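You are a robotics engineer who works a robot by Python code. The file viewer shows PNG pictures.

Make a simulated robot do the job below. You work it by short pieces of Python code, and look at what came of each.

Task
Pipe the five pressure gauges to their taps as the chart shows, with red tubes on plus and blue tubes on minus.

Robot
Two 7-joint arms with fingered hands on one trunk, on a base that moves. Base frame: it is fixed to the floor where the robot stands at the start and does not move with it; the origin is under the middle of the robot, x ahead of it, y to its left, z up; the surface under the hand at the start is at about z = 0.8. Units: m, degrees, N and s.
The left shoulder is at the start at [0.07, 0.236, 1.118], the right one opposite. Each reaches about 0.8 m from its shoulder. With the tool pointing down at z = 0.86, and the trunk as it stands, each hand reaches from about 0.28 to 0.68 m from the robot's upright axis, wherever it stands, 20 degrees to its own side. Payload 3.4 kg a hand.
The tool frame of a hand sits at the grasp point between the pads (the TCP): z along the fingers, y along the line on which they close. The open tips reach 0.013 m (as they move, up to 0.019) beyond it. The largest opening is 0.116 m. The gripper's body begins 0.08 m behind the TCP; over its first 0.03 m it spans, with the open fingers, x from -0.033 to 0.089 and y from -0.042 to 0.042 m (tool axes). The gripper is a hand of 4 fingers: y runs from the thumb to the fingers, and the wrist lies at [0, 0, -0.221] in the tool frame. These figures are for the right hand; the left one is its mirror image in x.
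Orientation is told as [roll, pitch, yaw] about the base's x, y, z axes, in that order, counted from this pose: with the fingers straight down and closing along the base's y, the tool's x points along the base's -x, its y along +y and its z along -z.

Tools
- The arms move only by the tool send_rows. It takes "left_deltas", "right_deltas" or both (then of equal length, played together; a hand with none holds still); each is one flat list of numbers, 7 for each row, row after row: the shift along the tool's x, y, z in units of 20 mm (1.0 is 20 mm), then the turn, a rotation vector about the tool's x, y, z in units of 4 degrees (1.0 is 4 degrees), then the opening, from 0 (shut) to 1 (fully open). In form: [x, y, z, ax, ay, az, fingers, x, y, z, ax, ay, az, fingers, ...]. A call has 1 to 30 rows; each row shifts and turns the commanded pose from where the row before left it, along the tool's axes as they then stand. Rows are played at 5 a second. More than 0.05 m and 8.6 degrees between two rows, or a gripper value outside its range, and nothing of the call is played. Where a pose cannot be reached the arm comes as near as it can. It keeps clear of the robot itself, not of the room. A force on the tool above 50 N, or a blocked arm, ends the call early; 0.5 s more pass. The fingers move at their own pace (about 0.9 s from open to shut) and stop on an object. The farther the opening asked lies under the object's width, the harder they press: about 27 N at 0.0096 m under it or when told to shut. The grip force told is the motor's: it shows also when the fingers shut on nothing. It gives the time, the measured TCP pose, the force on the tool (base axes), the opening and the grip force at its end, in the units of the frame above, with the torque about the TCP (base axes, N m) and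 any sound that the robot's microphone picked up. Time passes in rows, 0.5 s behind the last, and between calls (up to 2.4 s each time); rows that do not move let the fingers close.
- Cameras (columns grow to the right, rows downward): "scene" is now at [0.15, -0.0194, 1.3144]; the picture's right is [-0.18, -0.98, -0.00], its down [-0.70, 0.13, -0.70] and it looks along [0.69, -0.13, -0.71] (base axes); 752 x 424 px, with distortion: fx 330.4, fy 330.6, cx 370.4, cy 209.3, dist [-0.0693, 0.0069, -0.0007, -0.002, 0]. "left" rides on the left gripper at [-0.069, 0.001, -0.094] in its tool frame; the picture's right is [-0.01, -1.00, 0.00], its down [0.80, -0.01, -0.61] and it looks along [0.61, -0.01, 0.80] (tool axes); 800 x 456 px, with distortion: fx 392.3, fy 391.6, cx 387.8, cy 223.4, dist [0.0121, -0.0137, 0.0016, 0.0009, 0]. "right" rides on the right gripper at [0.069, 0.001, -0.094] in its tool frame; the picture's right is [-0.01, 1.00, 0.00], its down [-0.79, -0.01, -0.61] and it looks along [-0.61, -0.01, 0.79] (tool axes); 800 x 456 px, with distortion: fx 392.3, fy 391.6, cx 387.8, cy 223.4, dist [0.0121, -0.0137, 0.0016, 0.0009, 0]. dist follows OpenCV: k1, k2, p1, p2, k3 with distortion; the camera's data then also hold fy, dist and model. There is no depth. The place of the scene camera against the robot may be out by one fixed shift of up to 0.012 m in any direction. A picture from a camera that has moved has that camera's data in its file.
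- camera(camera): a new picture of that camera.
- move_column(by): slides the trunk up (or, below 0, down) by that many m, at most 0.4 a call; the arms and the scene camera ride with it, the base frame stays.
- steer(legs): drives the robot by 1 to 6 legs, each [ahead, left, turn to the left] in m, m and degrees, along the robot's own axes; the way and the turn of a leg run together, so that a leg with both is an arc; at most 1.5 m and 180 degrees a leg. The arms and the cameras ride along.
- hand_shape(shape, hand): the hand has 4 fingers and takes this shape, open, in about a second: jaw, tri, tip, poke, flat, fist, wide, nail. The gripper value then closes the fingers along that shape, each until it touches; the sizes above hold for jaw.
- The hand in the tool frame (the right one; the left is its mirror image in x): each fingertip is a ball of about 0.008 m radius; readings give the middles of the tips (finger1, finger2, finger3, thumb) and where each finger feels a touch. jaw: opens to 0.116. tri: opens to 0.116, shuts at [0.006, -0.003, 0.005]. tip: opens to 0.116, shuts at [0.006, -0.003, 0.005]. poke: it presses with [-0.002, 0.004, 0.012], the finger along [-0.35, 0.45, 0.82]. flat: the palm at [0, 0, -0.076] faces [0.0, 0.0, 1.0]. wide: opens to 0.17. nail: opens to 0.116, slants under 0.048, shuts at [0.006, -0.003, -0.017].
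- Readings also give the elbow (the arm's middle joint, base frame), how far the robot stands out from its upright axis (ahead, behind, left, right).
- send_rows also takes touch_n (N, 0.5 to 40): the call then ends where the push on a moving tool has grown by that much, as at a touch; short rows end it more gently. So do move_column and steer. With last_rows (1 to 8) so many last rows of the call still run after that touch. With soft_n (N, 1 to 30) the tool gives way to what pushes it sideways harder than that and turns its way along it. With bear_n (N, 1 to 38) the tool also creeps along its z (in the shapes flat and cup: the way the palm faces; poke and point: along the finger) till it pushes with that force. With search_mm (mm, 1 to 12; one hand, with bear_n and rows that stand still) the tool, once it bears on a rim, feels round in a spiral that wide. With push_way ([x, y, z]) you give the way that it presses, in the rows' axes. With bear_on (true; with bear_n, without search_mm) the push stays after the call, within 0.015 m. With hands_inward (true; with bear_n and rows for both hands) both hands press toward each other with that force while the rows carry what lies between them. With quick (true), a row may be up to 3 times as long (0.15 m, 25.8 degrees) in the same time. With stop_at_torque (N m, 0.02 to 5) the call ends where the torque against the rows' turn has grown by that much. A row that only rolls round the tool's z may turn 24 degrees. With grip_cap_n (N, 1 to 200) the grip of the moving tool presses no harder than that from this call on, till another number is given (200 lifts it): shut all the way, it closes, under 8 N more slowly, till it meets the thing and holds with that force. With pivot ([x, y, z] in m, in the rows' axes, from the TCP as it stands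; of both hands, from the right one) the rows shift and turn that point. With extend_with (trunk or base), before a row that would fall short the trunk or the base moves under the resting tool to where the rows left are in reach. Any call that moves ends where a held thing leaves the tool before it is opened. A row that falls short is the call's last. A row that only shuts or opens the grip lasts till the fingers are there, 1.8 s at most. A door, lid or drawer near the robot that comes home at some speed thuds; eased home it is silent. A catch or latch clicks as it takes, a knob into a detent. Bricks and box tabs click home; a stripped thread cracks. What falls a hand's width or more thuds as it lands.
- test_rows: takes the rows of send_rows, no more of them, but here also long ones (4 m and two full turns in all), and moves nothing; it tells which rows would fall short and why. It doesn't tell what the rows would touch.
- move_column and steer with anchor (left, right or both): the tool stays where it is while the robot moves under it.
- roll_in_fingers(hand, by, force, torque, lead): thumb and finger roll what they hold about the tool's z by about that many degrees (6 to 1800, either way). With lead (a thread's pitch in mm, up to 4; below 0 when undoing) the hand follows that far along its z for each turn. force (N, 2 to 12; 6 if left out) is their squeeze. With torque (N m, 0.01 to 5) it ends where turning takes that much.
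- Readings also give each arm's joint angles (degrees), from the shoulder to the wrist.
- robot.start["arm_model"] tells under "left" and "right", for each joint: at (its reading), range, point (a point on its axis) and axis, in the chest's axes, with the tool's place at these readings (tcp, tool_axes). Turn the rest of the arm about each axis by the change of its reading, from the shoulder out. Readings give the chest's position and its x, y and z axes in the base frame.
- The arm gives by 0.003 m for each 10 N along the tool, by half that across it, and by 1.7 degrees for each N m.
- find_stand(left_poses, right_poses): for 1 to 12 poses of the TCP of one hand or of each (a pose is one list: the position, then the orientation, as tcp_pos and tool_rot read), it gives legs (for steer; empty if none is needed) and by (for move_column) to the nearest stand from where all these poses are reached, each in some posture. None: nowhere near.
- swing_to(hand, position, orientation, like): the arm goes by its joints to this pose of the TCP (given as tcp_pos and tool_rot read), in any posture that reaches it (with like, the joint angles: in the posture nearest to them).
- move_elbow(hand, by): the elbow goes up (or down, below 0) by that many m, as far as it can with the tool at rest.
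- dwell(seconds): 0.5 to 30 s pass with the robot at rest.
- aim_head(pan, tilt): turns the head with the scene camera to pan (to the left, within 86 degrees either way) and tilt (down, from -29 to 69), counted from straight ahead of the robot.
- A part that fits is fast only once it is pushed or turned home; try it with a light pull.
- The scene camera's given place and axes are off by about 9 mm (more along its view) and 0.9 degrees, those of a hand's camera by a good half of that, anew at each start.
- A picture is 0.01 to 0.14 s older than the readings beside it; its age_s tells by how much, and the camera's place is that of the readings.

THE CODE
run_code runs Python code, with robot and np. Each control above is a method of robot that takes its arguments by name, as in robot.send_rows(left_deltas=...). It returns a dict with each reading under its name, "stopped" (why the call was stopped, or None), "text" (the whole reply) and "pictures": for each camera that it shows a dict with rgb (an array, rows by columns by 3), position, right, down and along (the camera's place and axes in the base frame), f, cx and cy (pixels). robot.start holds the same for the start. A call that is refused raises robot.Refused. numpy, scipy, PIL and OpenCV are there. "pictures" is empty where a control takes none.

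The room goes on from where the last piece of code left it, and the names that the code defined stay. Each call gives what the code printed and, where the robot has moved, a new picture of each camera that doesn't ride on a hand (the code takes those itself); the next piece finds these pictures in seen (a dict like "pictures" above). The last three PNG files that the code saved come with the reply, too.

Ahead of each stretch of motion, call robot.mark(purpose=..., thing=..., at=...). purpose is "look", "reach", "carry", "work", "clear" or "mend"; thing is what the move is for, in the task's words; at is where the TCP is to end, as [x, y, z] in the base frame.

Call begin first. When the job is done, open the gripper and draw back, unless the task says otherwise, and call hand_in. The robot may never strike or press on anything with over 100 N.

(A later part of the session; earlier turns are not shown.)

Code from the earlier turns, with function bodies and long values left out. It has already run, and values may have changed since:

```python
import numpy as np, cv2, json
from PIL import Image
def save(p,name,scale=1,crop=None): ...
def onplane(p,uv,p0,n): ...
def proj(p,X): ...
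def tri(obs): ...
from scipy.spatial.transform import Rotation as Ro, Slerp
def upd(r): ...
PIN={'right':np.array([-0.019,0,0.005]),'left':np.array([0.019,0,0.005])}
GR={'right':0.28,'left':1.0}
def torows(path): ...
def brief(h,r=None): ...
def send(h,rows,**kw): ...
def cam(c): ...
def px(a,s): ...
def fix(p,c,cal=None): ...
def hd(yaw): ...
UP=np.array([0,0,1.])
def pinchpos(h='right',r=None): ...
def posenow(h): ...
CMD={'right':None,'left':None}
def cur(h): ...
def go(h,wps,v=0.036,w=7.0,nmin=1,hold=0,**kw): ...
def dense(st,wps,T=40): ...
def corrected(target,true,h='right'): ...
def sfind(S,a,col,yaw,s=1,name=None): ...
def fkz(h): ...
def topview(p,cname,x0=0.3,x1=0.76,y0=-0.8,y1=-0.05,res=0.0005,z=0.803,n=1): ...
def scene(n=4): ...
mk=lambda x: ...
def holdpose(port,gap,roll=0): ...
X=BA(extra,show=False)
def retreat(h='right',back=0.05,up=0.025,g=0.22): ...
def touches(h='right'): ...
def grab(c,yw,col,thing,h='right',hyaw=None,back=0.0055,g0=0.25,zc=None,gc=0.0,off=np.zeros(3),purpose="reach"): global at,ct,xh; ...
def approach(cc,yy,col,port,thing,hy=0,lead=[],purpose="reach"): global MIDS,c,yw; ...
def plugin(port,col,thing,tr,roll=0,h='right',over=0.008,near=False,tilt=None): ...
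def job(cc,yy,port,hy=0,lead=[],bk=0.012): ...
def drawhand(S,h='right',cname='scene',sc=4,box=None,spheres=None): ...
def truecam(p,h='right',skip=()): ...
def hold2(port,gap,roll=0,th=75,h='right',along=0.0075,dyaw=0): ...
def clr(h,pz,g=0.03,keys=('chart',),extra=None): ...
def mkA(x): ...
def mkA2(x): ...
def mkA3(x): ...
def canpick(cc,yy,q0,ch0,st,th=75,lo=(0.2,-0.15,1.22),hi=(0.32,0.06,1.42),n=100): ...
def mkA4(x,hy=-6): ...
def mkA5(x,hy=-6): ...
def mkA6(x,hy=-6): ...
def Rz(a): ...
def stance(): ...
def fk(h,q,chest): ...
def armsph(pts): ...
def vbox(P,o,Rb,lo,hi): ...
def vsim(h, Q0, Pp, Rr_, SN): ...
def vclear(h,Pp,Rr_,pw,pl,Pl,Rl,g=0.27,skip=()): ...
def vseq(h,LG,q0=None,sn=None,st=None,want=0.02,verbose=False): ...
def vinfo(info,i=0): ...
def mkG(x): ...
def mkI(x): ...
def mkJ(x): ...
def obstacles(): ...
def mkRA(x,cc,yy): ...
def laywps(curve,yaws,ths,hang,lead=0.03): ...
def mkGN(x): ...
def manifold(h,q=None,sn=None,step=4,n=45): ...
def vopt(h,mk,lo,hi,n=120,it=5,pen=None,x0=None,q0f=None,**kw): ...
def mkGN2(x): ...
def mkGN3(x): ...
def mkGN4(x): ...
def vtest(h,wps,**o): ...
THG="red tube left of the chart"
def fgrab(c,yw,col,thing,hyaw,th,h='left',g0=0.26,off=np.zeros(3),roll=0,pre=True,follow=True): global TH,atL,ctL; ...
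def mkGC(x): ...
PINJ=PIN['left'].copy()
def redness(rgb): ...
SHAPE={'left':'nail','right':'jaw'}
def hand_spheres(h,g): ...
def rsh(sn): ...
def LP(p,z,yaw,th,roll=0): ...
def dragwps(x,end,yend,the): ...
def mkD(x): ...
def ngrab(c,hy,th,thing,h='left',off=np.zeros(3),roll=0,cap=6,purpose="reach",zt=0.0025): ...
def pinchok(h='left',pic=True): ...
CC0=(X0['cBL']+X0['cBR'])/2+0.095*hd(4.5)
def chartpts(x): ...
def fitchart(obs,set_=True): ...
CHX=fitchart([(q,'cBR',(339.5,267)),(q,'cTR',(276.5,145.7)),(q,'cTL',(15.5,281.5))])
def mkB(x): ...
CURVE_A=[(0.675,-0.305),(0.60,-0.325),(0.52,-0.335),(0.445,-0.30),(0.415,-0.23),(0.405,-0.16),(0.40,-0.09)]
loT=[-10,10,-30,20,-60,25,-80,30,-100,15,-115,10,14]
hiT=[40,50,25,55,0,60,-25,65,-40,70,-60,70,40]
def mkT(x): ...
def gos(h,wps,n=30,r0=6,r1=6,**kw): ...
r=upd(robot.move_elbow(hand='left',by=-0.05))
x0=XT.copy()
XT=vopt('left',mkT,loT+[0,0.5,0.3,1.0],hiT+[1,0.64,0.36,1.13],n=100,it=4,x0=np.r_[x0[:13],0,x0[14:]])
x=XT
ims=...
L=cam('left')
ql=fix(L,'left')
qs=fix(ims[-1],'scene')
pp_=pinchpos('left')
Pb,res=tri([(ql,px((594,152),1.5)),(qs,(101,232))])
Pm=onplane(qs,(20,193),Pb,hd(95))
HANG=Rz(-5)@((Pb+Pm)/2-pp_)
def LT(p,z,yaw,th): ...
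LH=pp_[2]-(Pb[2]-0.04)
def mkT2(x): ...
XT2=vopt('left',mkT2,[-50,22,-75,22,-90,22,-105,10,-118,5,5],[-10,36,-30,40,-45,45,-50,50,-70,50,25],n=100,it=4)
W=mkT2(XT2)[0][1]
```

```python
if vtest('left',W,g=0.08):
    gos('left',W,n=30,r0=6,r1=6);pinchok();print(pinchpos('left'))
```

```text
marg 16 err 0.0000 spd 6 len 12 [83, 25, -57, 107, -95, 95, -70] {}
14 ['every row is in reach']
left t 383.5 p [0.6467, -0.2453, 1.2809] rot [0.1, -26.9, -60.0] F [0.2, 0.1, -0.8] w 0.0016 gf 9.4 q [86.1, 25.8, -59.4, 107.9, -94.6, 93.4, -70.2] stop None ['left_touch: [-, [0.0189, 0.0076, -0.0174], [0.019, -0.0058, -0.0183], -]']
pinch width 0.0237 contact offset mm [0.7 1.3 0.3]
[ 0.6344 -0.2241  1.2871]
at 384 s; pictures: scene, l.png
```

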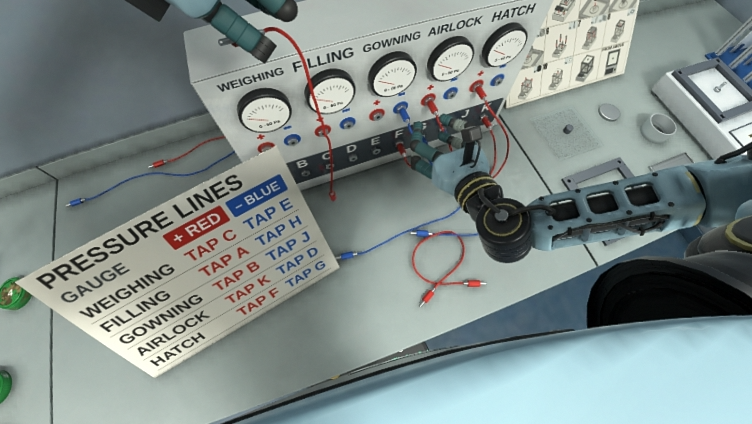

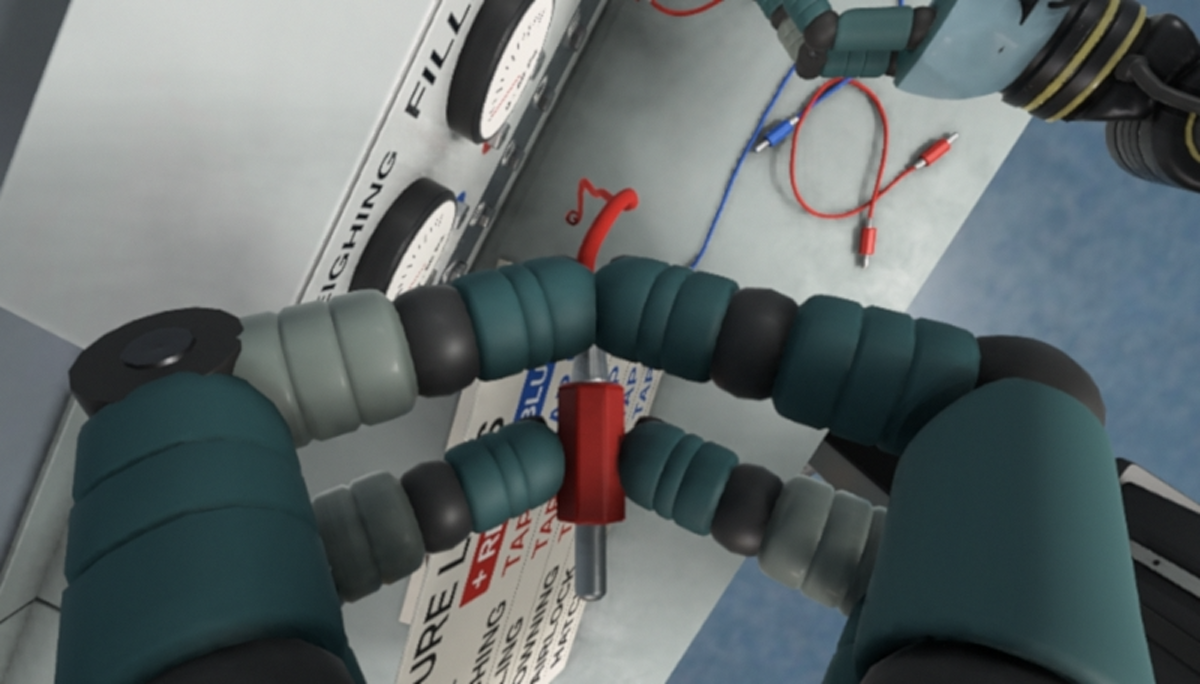

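```python
W2=mkT2(XT2)[1][1];print([ (w[0]+w[1]@PIN['left']).round(3) for w in W2])
if vtest('left',W2,g=0.08):
    gos('left',W2[:3],n=16,r0=5,r1=3);pinchok();print(pinchpos('left'))
    S=scene(2);Image.fromarray(topview(S,'scene',0.3,0.8,-0.6,0.0)).save('t.png')
```

```text
[array([ 0.636, -0.238,  1.272]), array([ 0.561, -0.253,  1.193]), array([ 0.511, -0.255,  1.111]), array([ 0.454, -0.207,  1.027]), array([ 0.44 , -0.131,  0.95 ]), array([ 0.414, -0.079,  0.878]), array([ 0.4  , -0.09 ,  0.806])]
  marg 10 err 0.0000 spd 13 len 18 [18, 51, -87, 115, -155, 54, -99] {'chart': 0.024}
20 ['every row is in reach']
left t 390.5 p [0.5041, -0.2814, 1.1046] rot [0.2, -31.6, -105.6] F [0.5, -0.2, -0.3] w 0.0016 gf 10.1 q [62.3, 32.1, -73.0, 125.5, -99.0, 74.0, -108.2] stop None ['left_touch: [-, [0.0195, 0.0073, -0.0185], [0.0186, -0.0056, -0.0178], -]']
pinch width 0.0237 contact offset mm [ 0.8  1.3 -0. ]
[ 0.5107 -0.2574  1.1088]
at 391 s; pictures: scene, l.png, t.png
```

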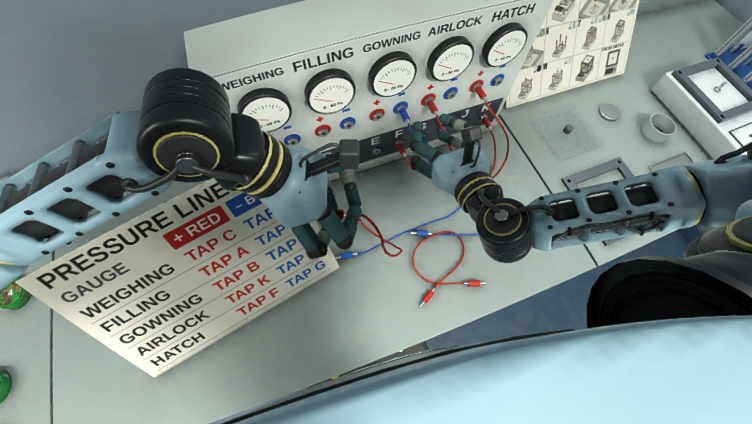

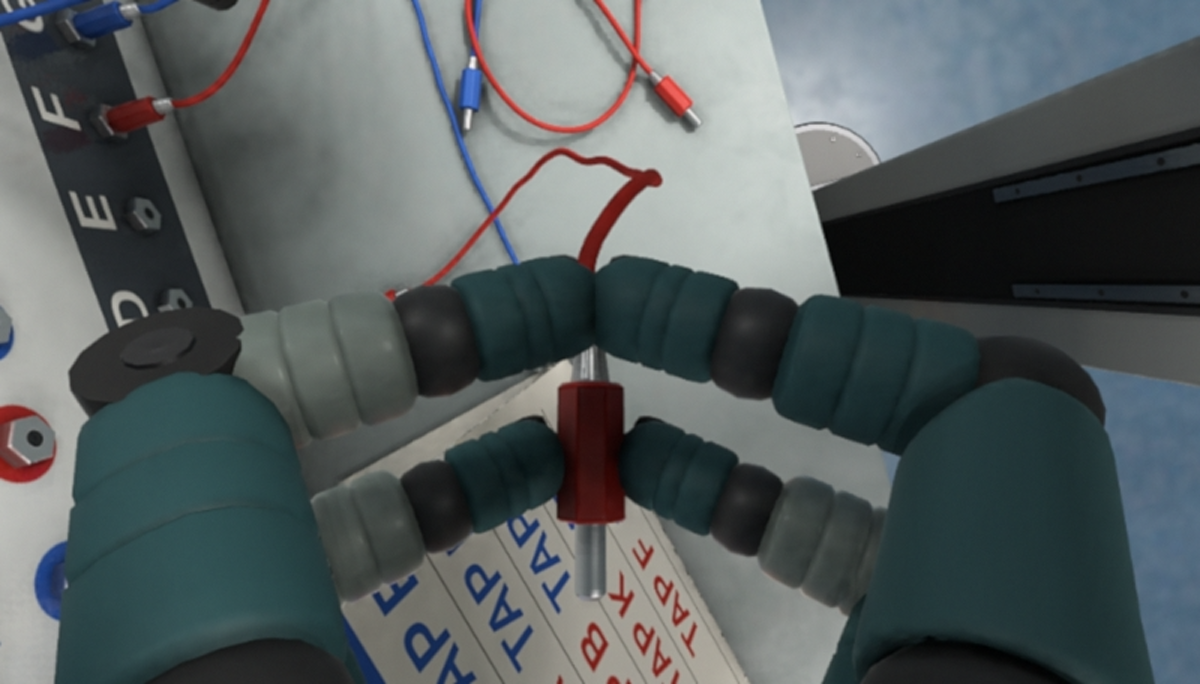

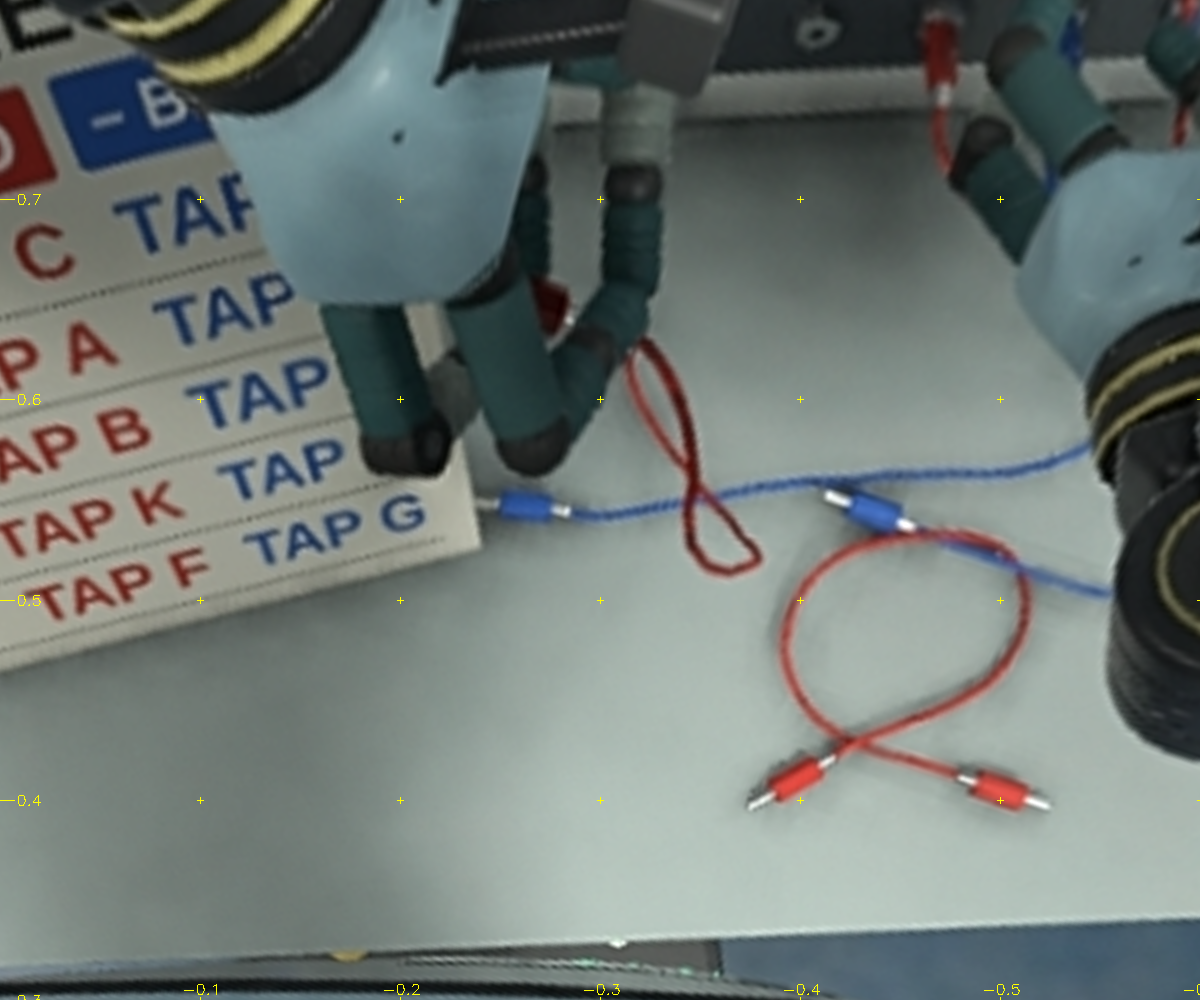

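```python
def mkL2(x): return [('rows',[LP((0.455,-0.21),1.02,x[0],x[1]),LP((0.425,-0.135),0.94,x[2],x[3]),LP((0.405,-0.10),0.87,-92,x[4]),LP((0.402,-0.108),0.817,-88,x[4])],{'g':0.2,'want':0.015})]
xb=vopt('left',mkL2,[-120,20,-115,20,25],[-90,50,-85,50,45],n=50,it=3);W=mkL2(xb)[0][1]
if vtest('left',W,g=0.2):
    gos('left',W,n=16,r0=2,r1=5);pinchok();print(pinchpos('left'))
```

```text
score 11.9 x [-120.0, 47.807, -108.666, 44.18, 38.593]
  marg 15 err 0.0000 spd 15 len 10 [14, 60, -83, 112, -128, 20, -128] {'chart': 0.025}
  marg 15 err 0.0000 spd 15 len 10 [14, 60, -83, 112, -128, 20, -128] {'chart': 0.025}
12 ['every row is in reach']
left t 395.6 p [0.4067, -0.1344, 0.8135] rot [-0.2, -38.2, -87.9] F [0.0, 0.0, -0.5] w 0.0016 gf 10.3 q [13.6, 59.1, -82.2, 111.9, -127.7, 21.8, -129.1] stop None ['left_touch: [-, [0.0193, 0.0078, -0.0187], [0.019, -0.0054, -0.0178], -]']
pinch width 0.0237 contact offset mm [ 0.9  1.6 -0.2]
[ 0.4058 -0.1092  0.8148]
at 396 s; pictures: scene, l.png
```

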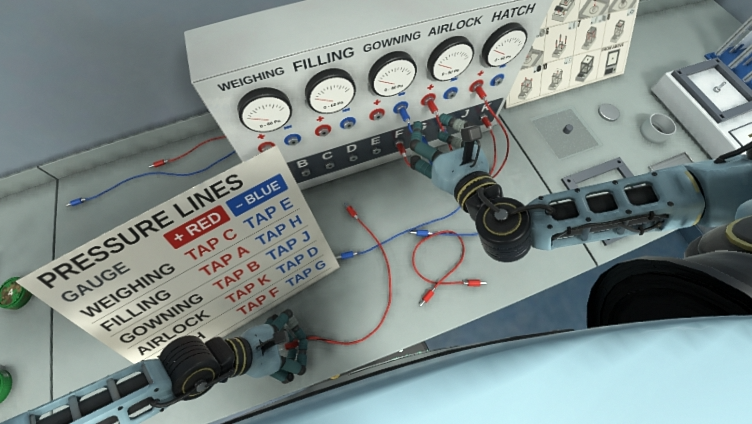

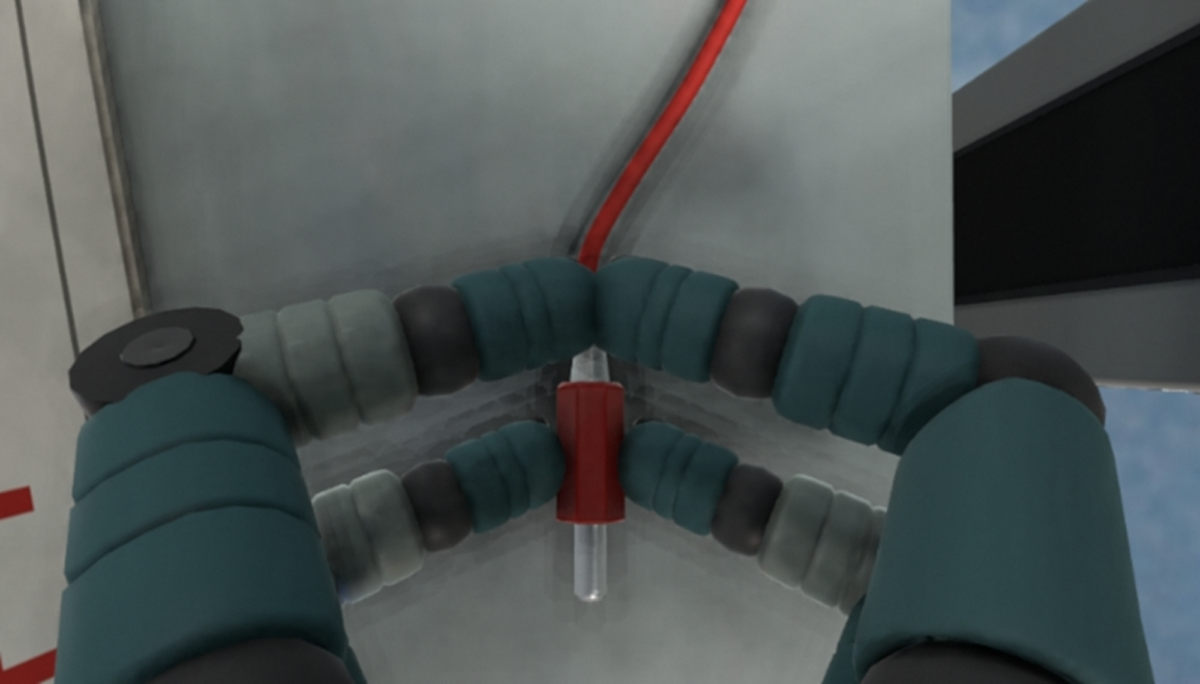

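```python
t,R=cur('left')
robot.mark(purpose="clear",thing=THG,at=list(t+[0,0.01,0.08]))
go('left',[(t-UP*0.004,R,0),(t-UP*0.004,R,0.24)],nmin=3,hold=1)
go('left',[(t+[0,0.004,0.02],R,0.24),(t+[0.0,0.02,0.09],R,0.5)],v=0.025)
r=upd(robot.hand_shape(shape='jaw',hand='left'));GR['left']=1.0;CMD['left']=None;SHAPE['left']='jaw';PIN['left']=PINJ
L=cam('left');save(L,'l.png',1.5)
def chartframe():
    a=X['cBR'];e=X['cBL']-a;e/=np.linalg.norm(e);s=X['cTR']-a;s-=e*(s@e);Ls=np.linalg.norm(s);return a,e,s/Ls,Ls
def chartgrip(d,along=0.225):
    a,e,s,Ls=chartframe();z=-s;x=e*1.0  # left hand: camera on -x, toward the right
    return a+e*along+s*(Ls+d)-z*0.005,np.stack([x,np.cross(z,x),z],1)
S=scene(4);save(S,'t.png',3.5,(0,120,400,424))
def mkC(x): return [('rows',[LP((x[0],x[1]),x[2],x[3],x[4],x[5]),LP((x[6],x[7]),x[8],-76,x[9],x[10]),chartgrip(0.035)],{'g':0.4}),('rows',[chartgrip(-0.018)],{'skip':('chart',),'g':0.3})]
XC=vopt('left',mkC,[0.42,-0.1,0.95,-100,10,-10,0.54,-0.04,1.1,-10,-30],[0.52,0.05,1.1,-60,45,25,0.64,0.06,1.16,25,10],n=80,it=4)
```

```text
left t 397.0 p [0.406, -0.1349, 0.8083] rot [0.0, -38.0, -88.0] F [-1.4, 0.4, -0.4] w 0.0276 gf 0.0 q [13.6, 58.6, -82.4, 111.0, -127.4, 21.4, -129.6] stop None []
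left t 398.6 p [0.406, -0.1156, 0.901] rot [0.0, -38.0, -88.0] F [0.1, 0.1, 0.0] w 0.0578 gf 0.1 q [14.8, 74.4, -77.8, 132.0, -127.2, 27.4, -123.5] stop None []
score -3.8 x [0.515, -0.1, 1.022, -94.158, 37.114, -2.242, 0.64, -0.029, 1.138, 14.516, -26.549]
  marg 0 err 0.0000 spd 11 len 12 [69, 45, -68, 79, -81, 114, -128] {'chart': 0.022}
  marg 1 err 0.0000 spd 4 len 1 [63, 49, -69, 86, -82, 108, -127] {}
at 399 s; pictures: scene, l.png, t.png
```

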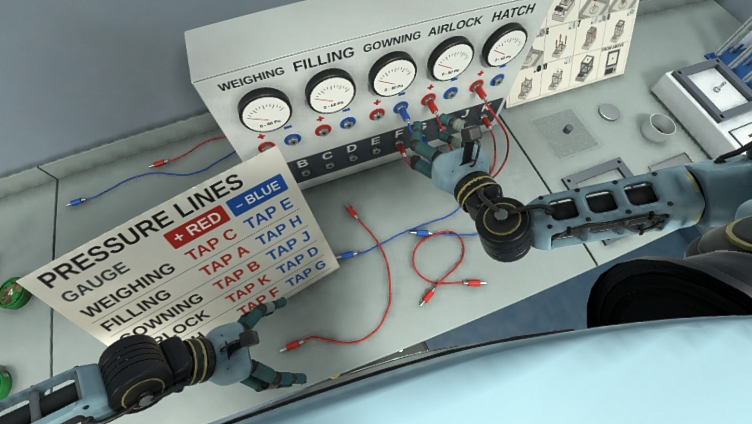

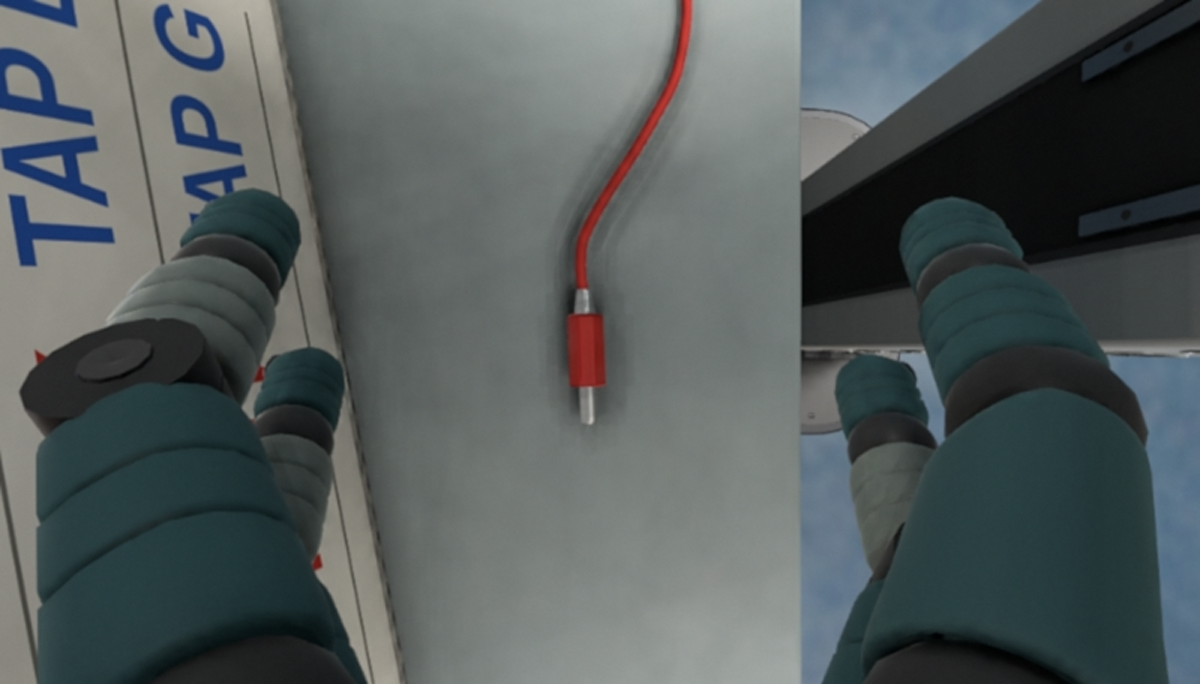

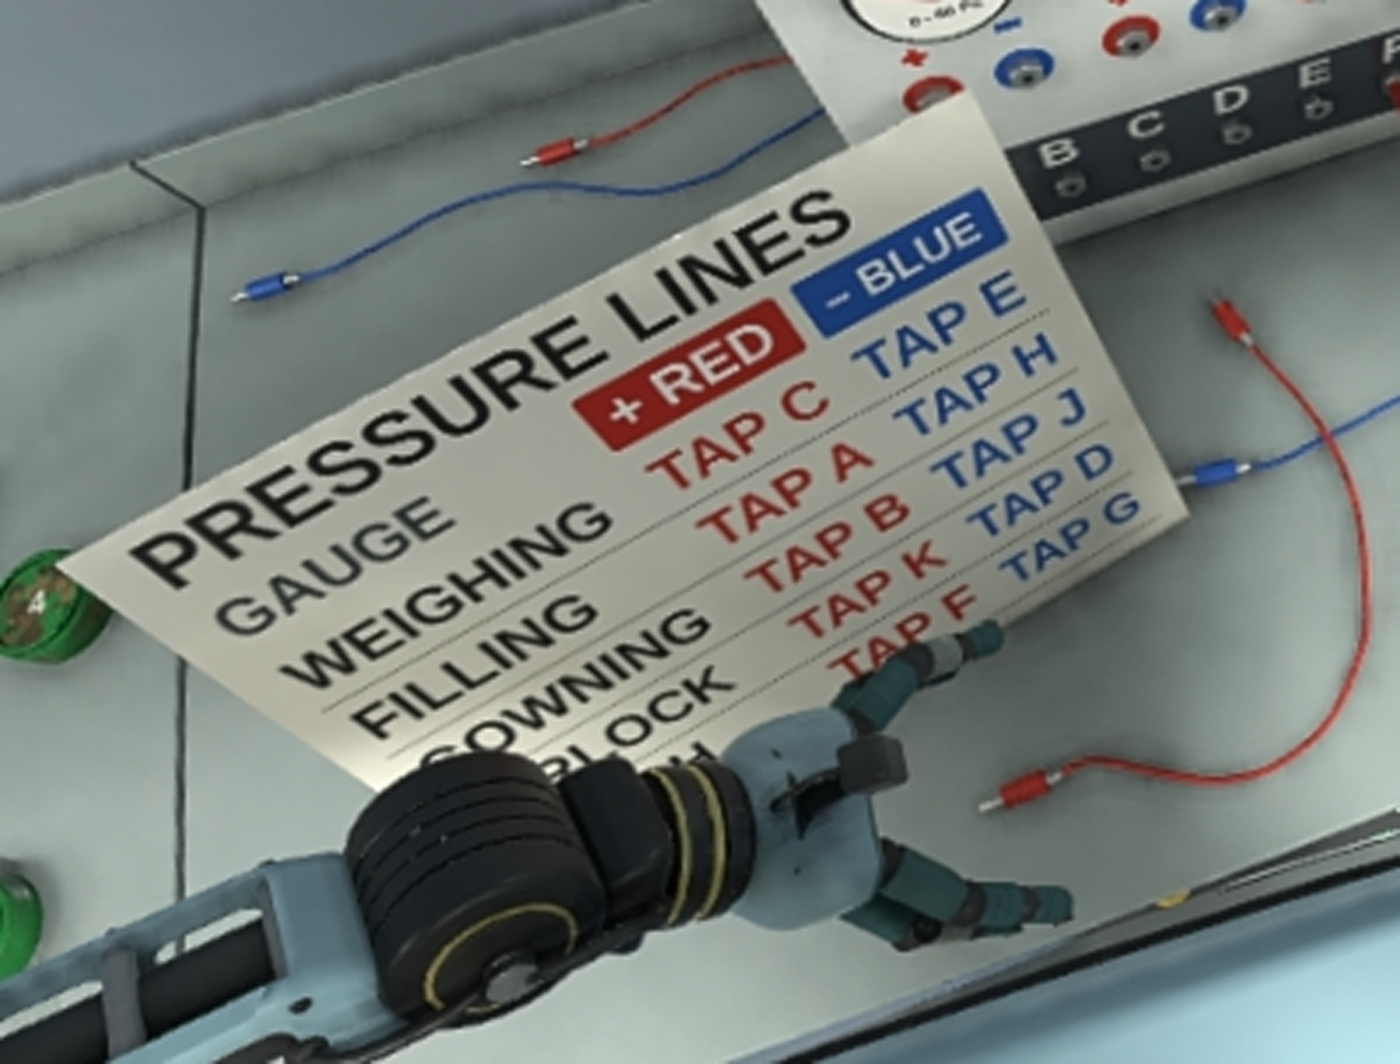

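```python
def chartgrip(d,along=0.225,th=0,dr=0):
    a,e,s,Ls=chartframe();z=-s;x=e*1.0;R=np.stack([x,np.cross(z,x),z],1)
    R=Ro.from_rotvec(e*np.radians(dr)).as_matrix()@R@Ro.from_rotvec([0,np.radians(th),0]).as_matrix()
    return a+e*along+s*(Ls+d)-R[:,2]*0.005,R
CT=np.array([-0.008,0.021,-1.0])
def chartmove(pz,f,x0=None,x1=None):
    x0=CHX if x0 is None else x0;x1=CT if x1 is None else x1;xx=x0+(x1-x0)*f;D=Rz(xx[2]-x0[2])
    return D@(pz[0]-CC0-[x0[0],x0[1],0])+CC0+[xx[0],xx[1],0],D@pz[1]
print(chartgrip(0,th=20,dr=5)[1].round(2))
def mkC(x):
    gp=chartgrip(-0.022,x[11],x[12],x[13])
    return [('rows',[LP((x[0],x[1]),x[2],x[3],x[4],x[5]),LP((x[6],x[7]),x[8],-76,x[9],x[10]),chartgrip(0.03,x[11],x[12],x[13])],{'g':0.4}),('rows',[gp,chartmove(gp,1)],{'skip':('chart','gusL1','gusL2','gusR1','gusR2'),'g':0.3})]
XC=vopt('left',mkC,[0.42,-0.1,0.95,-100,10,-10,0.54,-0.08,1.1,-10,-30,0.15,-30,-6],[0.52,0.05,1.1,-60,45,25,0.64,0.06,1.16,40,10,0.3,30,6],n=110,it=5,pen=lambda x:0.3*abs(x[13]))
```

```text
[[-0.04  0.79 -0.62]
 [ 0.96  0.2   0.19]
 [ 0.28 -0.58 -0.76]]
score 10.1 x [0.52, -0.09, 0.993, -100.0, 34.335, -10.0, 0.556, -0.076, 1.125, 27.331, -14.675, 0.162, -20.802, -4.742]
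  marg 15 err 0.0000 spd 16 len 11 [62, 51, -61, 88, -74, 95, -124] {'chart': 0.02}
  marg 17 err 0.0000 spd 13 len 3 [58, 53, -64, 85, -76, 97, -141] {}
at 399 s; pictures: none, as the robot has not moved
```

```python
x=XC;W=mkC(x)[0][1];W=[W[0]+(0.5,),W[1]+(0.35,),W[2]+(0.35,)]
if vtest('left',W,g=0.4):
    robot.mark(purpose="mend",thing="chart",at=list(chartgrip(-0.022,*x[11:14])[0]))
    go('left',W);L=cam('left');q=fix(L,'left');im=cv2.resize(L['rgb'],None,fx=1.5,fy=1.5,interpolation=cv2.INTER_CUBIC)
    a,e,s,Ls=chartframe()
    for f in np.arange(0.0,0.3,0.015):
        U=proj(q,a+e*f+s*Ls)[0];cv2.circle(im,tuple(((U+.5)*1.5-.5).round().astype(int).tolist()),2,(255,0,255),-1)
    Image.fromarray(im).save('l.png')
```

```text
marg 15 err 0.0000 spd 16 len 11 [62, 51, -61, 88, -74, 95, -124] {'chart': 0.02}
13 ['every row is in reach']
left t 402.6 p [0.6485, -0.0353, 1.0921] rot [-27.7, -19.2, -66.0] F [0.0, 0.0, 0.9] w 0.04 gf 0.0 q [61.5, 52.0, -61.0, 89.7, -73.7, 95.4, -125.1] stop None []
at 403 s; pictures: scene, l.png
```

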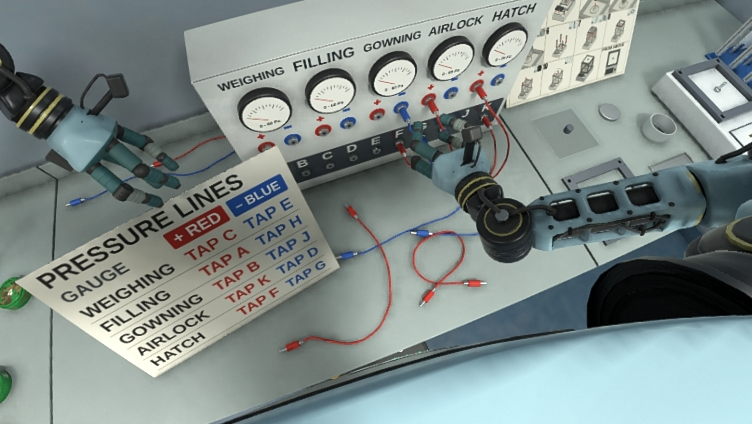

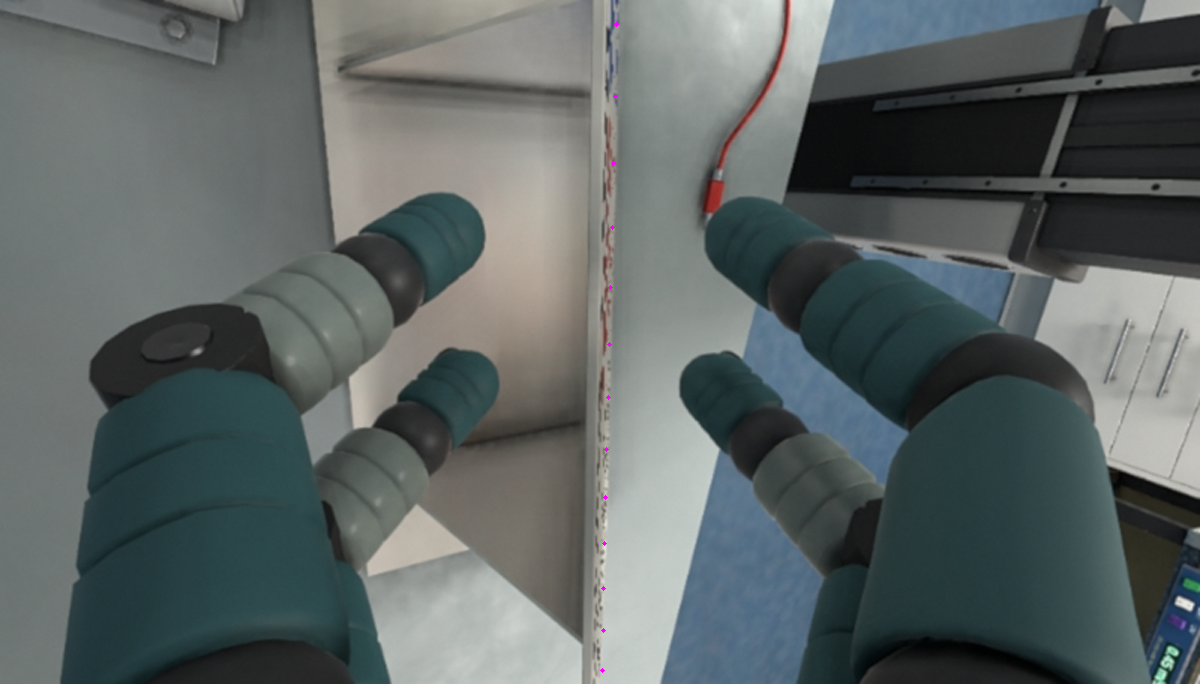

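```python
a,e,s,Ls=chartframe();nb=np.cross(e,s);nb*=np.sign(nb[0]);gp=chartgrip(-0.022,*x[11:14]);gp=(gp[0]+nb*0.003,gp[1]);gp=corrected(gp,posenow('left'),'left')
r=go('left',[gp+(0.25,)],v=0.015)
r=go('left',[gp+(0.0,)],nmin=2,hold=2,grip_cap_n=22);print(touches('left'),r['left_fingertips'],r['left_wrist_torque']);save(cam('left'),'l.png',1.5)
tc=touches('left')
if sum(t_ is not None for t_ in tc)>=4 and np.linalg.norm(r['left_contact_force'])<6:
    W=[chartmove(gp,f) for f in (0.25,0.5,0.75,1)];W=[(w[0]+UP*0.0007,w[1]) for w in W]
    robot.mark(purpose="mend",thing="chart",at=list(W[-1][0]))
    r=go('left',W,v=0.005,w=2,touch_n=10);print(r['left_wrist_torque'],touches('left'))
    S=scene(3);q=fix(S,'scene');save(S,'t.png',3.5,(0,120,400,424));print({k:proj(q,v)[0].round(1) for k,v in chartpts(CT).items()})
```

```text
left t 404.4 p [0.6219, -0.0475, 1.0463] rot [-27.0, -19.1, -66.2] F [0.3, -0.6, 0.1] w 0.0272 gf 0.0 q [56.9, 54.9, -64.9, 96.2, -75.9, 87.2, -124.7] stop None []
left t 406.3 p [0.623, -0.0463, 1.047] rot [-27.0, -19.1, -66.2] F [0.5, -1.0, -0.1] w 0.0 gf 22.0 q [56.9, 54.9, -64.9, 96.1, -76.0, 87.1, -124.8] stop None ['left_touch: [[-0.0185, 0.0046, 0.0032], [0.018, 0.0033, 0.0045], [0.0191, -0.0005, 0.0034], [-0.0184, 0.0013, 0.0042]]']
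[[-0.0185, 0.0046, 0.0032], [0.018, 0.0033, 0.0045], [0.0191, -0.0005, 0.0034], [-0.0184, 0.0013, 0.0042]] [[-0.0191, 0.009, 0.0035], [0.0187, 0.0078, 0.0037], [0.0188, -0.0045, 0.0032], [-0.0186, -0.0042, 0.003]] [-0.02, -0.02, 0.04]
left t 410.1 p [0.6245, 0.0032, 1.0478] rot [-26.9, -18.7, -77.1] F [-0.5, 0.6, 0.0] w 0.0 gf 22.5 q [58.7, 55.2, -65.0, 88.8, -75.9, 96.3, -140.4] stop None ['left_touch: [[-0.0184, 0.0036, 0.0028], [0.0177, 0.003, 0.0042], [0.0189, -0.0003, 0.0042], [-0.019, 0.0011, 0.0043]]']
[-0.09, -0.01, 0.06] [[-0.0184, 0.0036, 0.0028], [0.0177, 0.003, 0.0042], [0.0189, -0.0003, 0.0042], [-0.019, 0.0011, 0.0043]]
{'cBL': array([112.5, 365.6]), 'cBR': array([310. , 292.3]), 'cBack': array([285.7, 213.7]), 'cTL': array([-16.7, 258.8]), 'cTR': array([252.4, 166.6])}
at 410 s; pictures: scene, l.png, t.png
```

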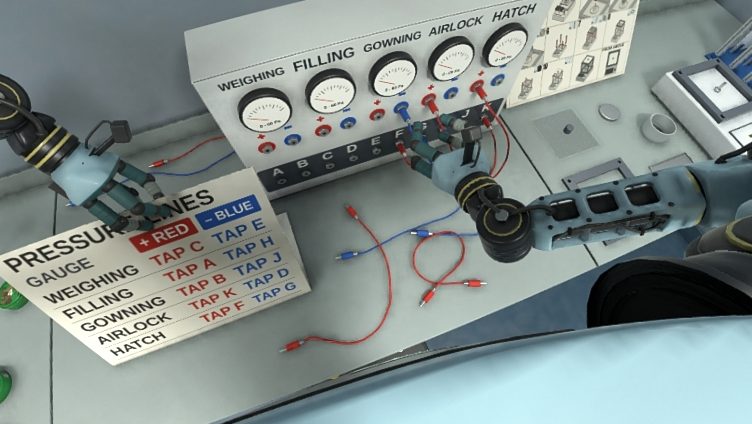

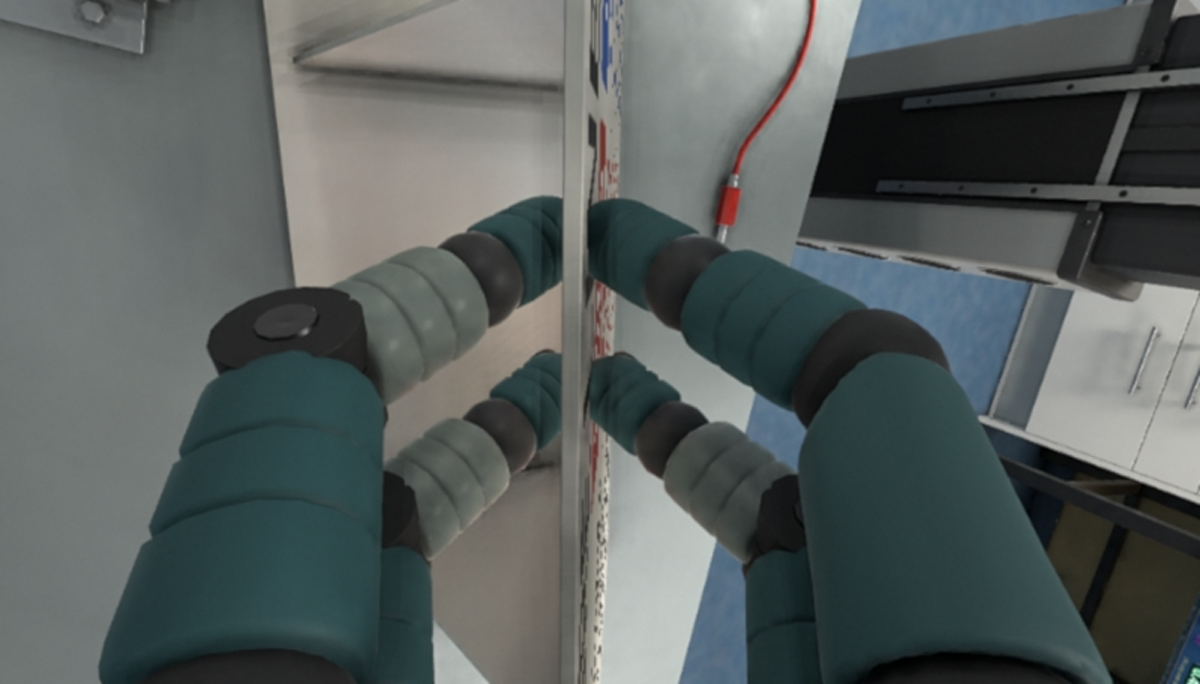

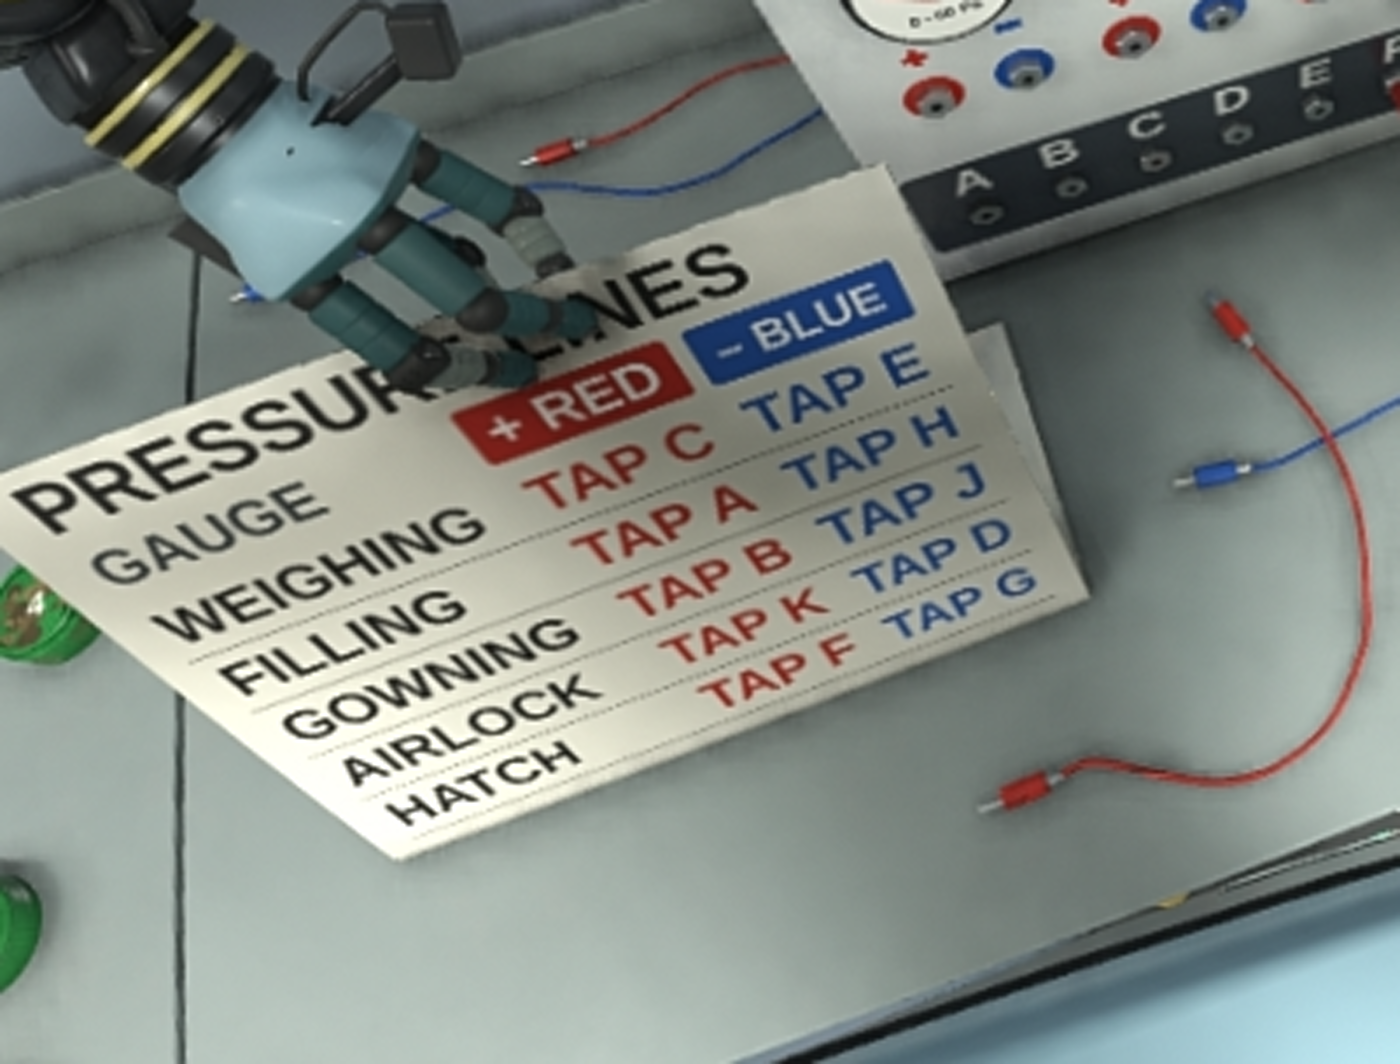

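```python
t,R=cur('left');X.update(chartpts(CT));a,e,s,Ls=chartframe()
W=[(t+s*0.05,R,0.3),LP((0.70,0.06),1.17,-80,35,-8)+(0.3,)]
robot.mark(purpose="clear",thing="chart",at=list(W[-1][0]))
go('left',[(t-UP*0.0007,R,0.0),(t-UP*0.0007,R,0.28)],nmin=3,hold=1)
go('left',W,v=0.028)
S=scene(4);q=fix(S,'scene');save(S,'t.png',3.5,(0,120,400,424))
cA,yA=sfind(S,(351,211),'r',20);cW,yW=sfind(S,(292,346),'r',92)
save(cam('left'),'l.png',1.5)
```

```text
left t 411.7 p [0.6247, 0.0029, 1.0477] rot [-26.9, -18.5, -77.1] F [0.8, -0.8, -0.1] w 0.0324 gf 0.0 q [58.8, 55.0, -65.0, 88.6, -76.0, 96.4, -140.4] stop None []
left t 413.7 p [0.7009, 0.0487, 1.1865] rot [-9.9, -35.0, -74.4] F [0.0, -1.1, -0.2] w 0.0337 gf 0.0 q [65.7, 62.9, -51.4, 85.0, -67.9, 93.5, -144.9] stop None []
plug [ 0.6413 -0.3013  0.8065] 20.3 fill 0.99
plug [ 0.402  -0.1103  0.8065] 94.4 fill 0.97
at 414 s; pictures: scene, t.png, l.png
```

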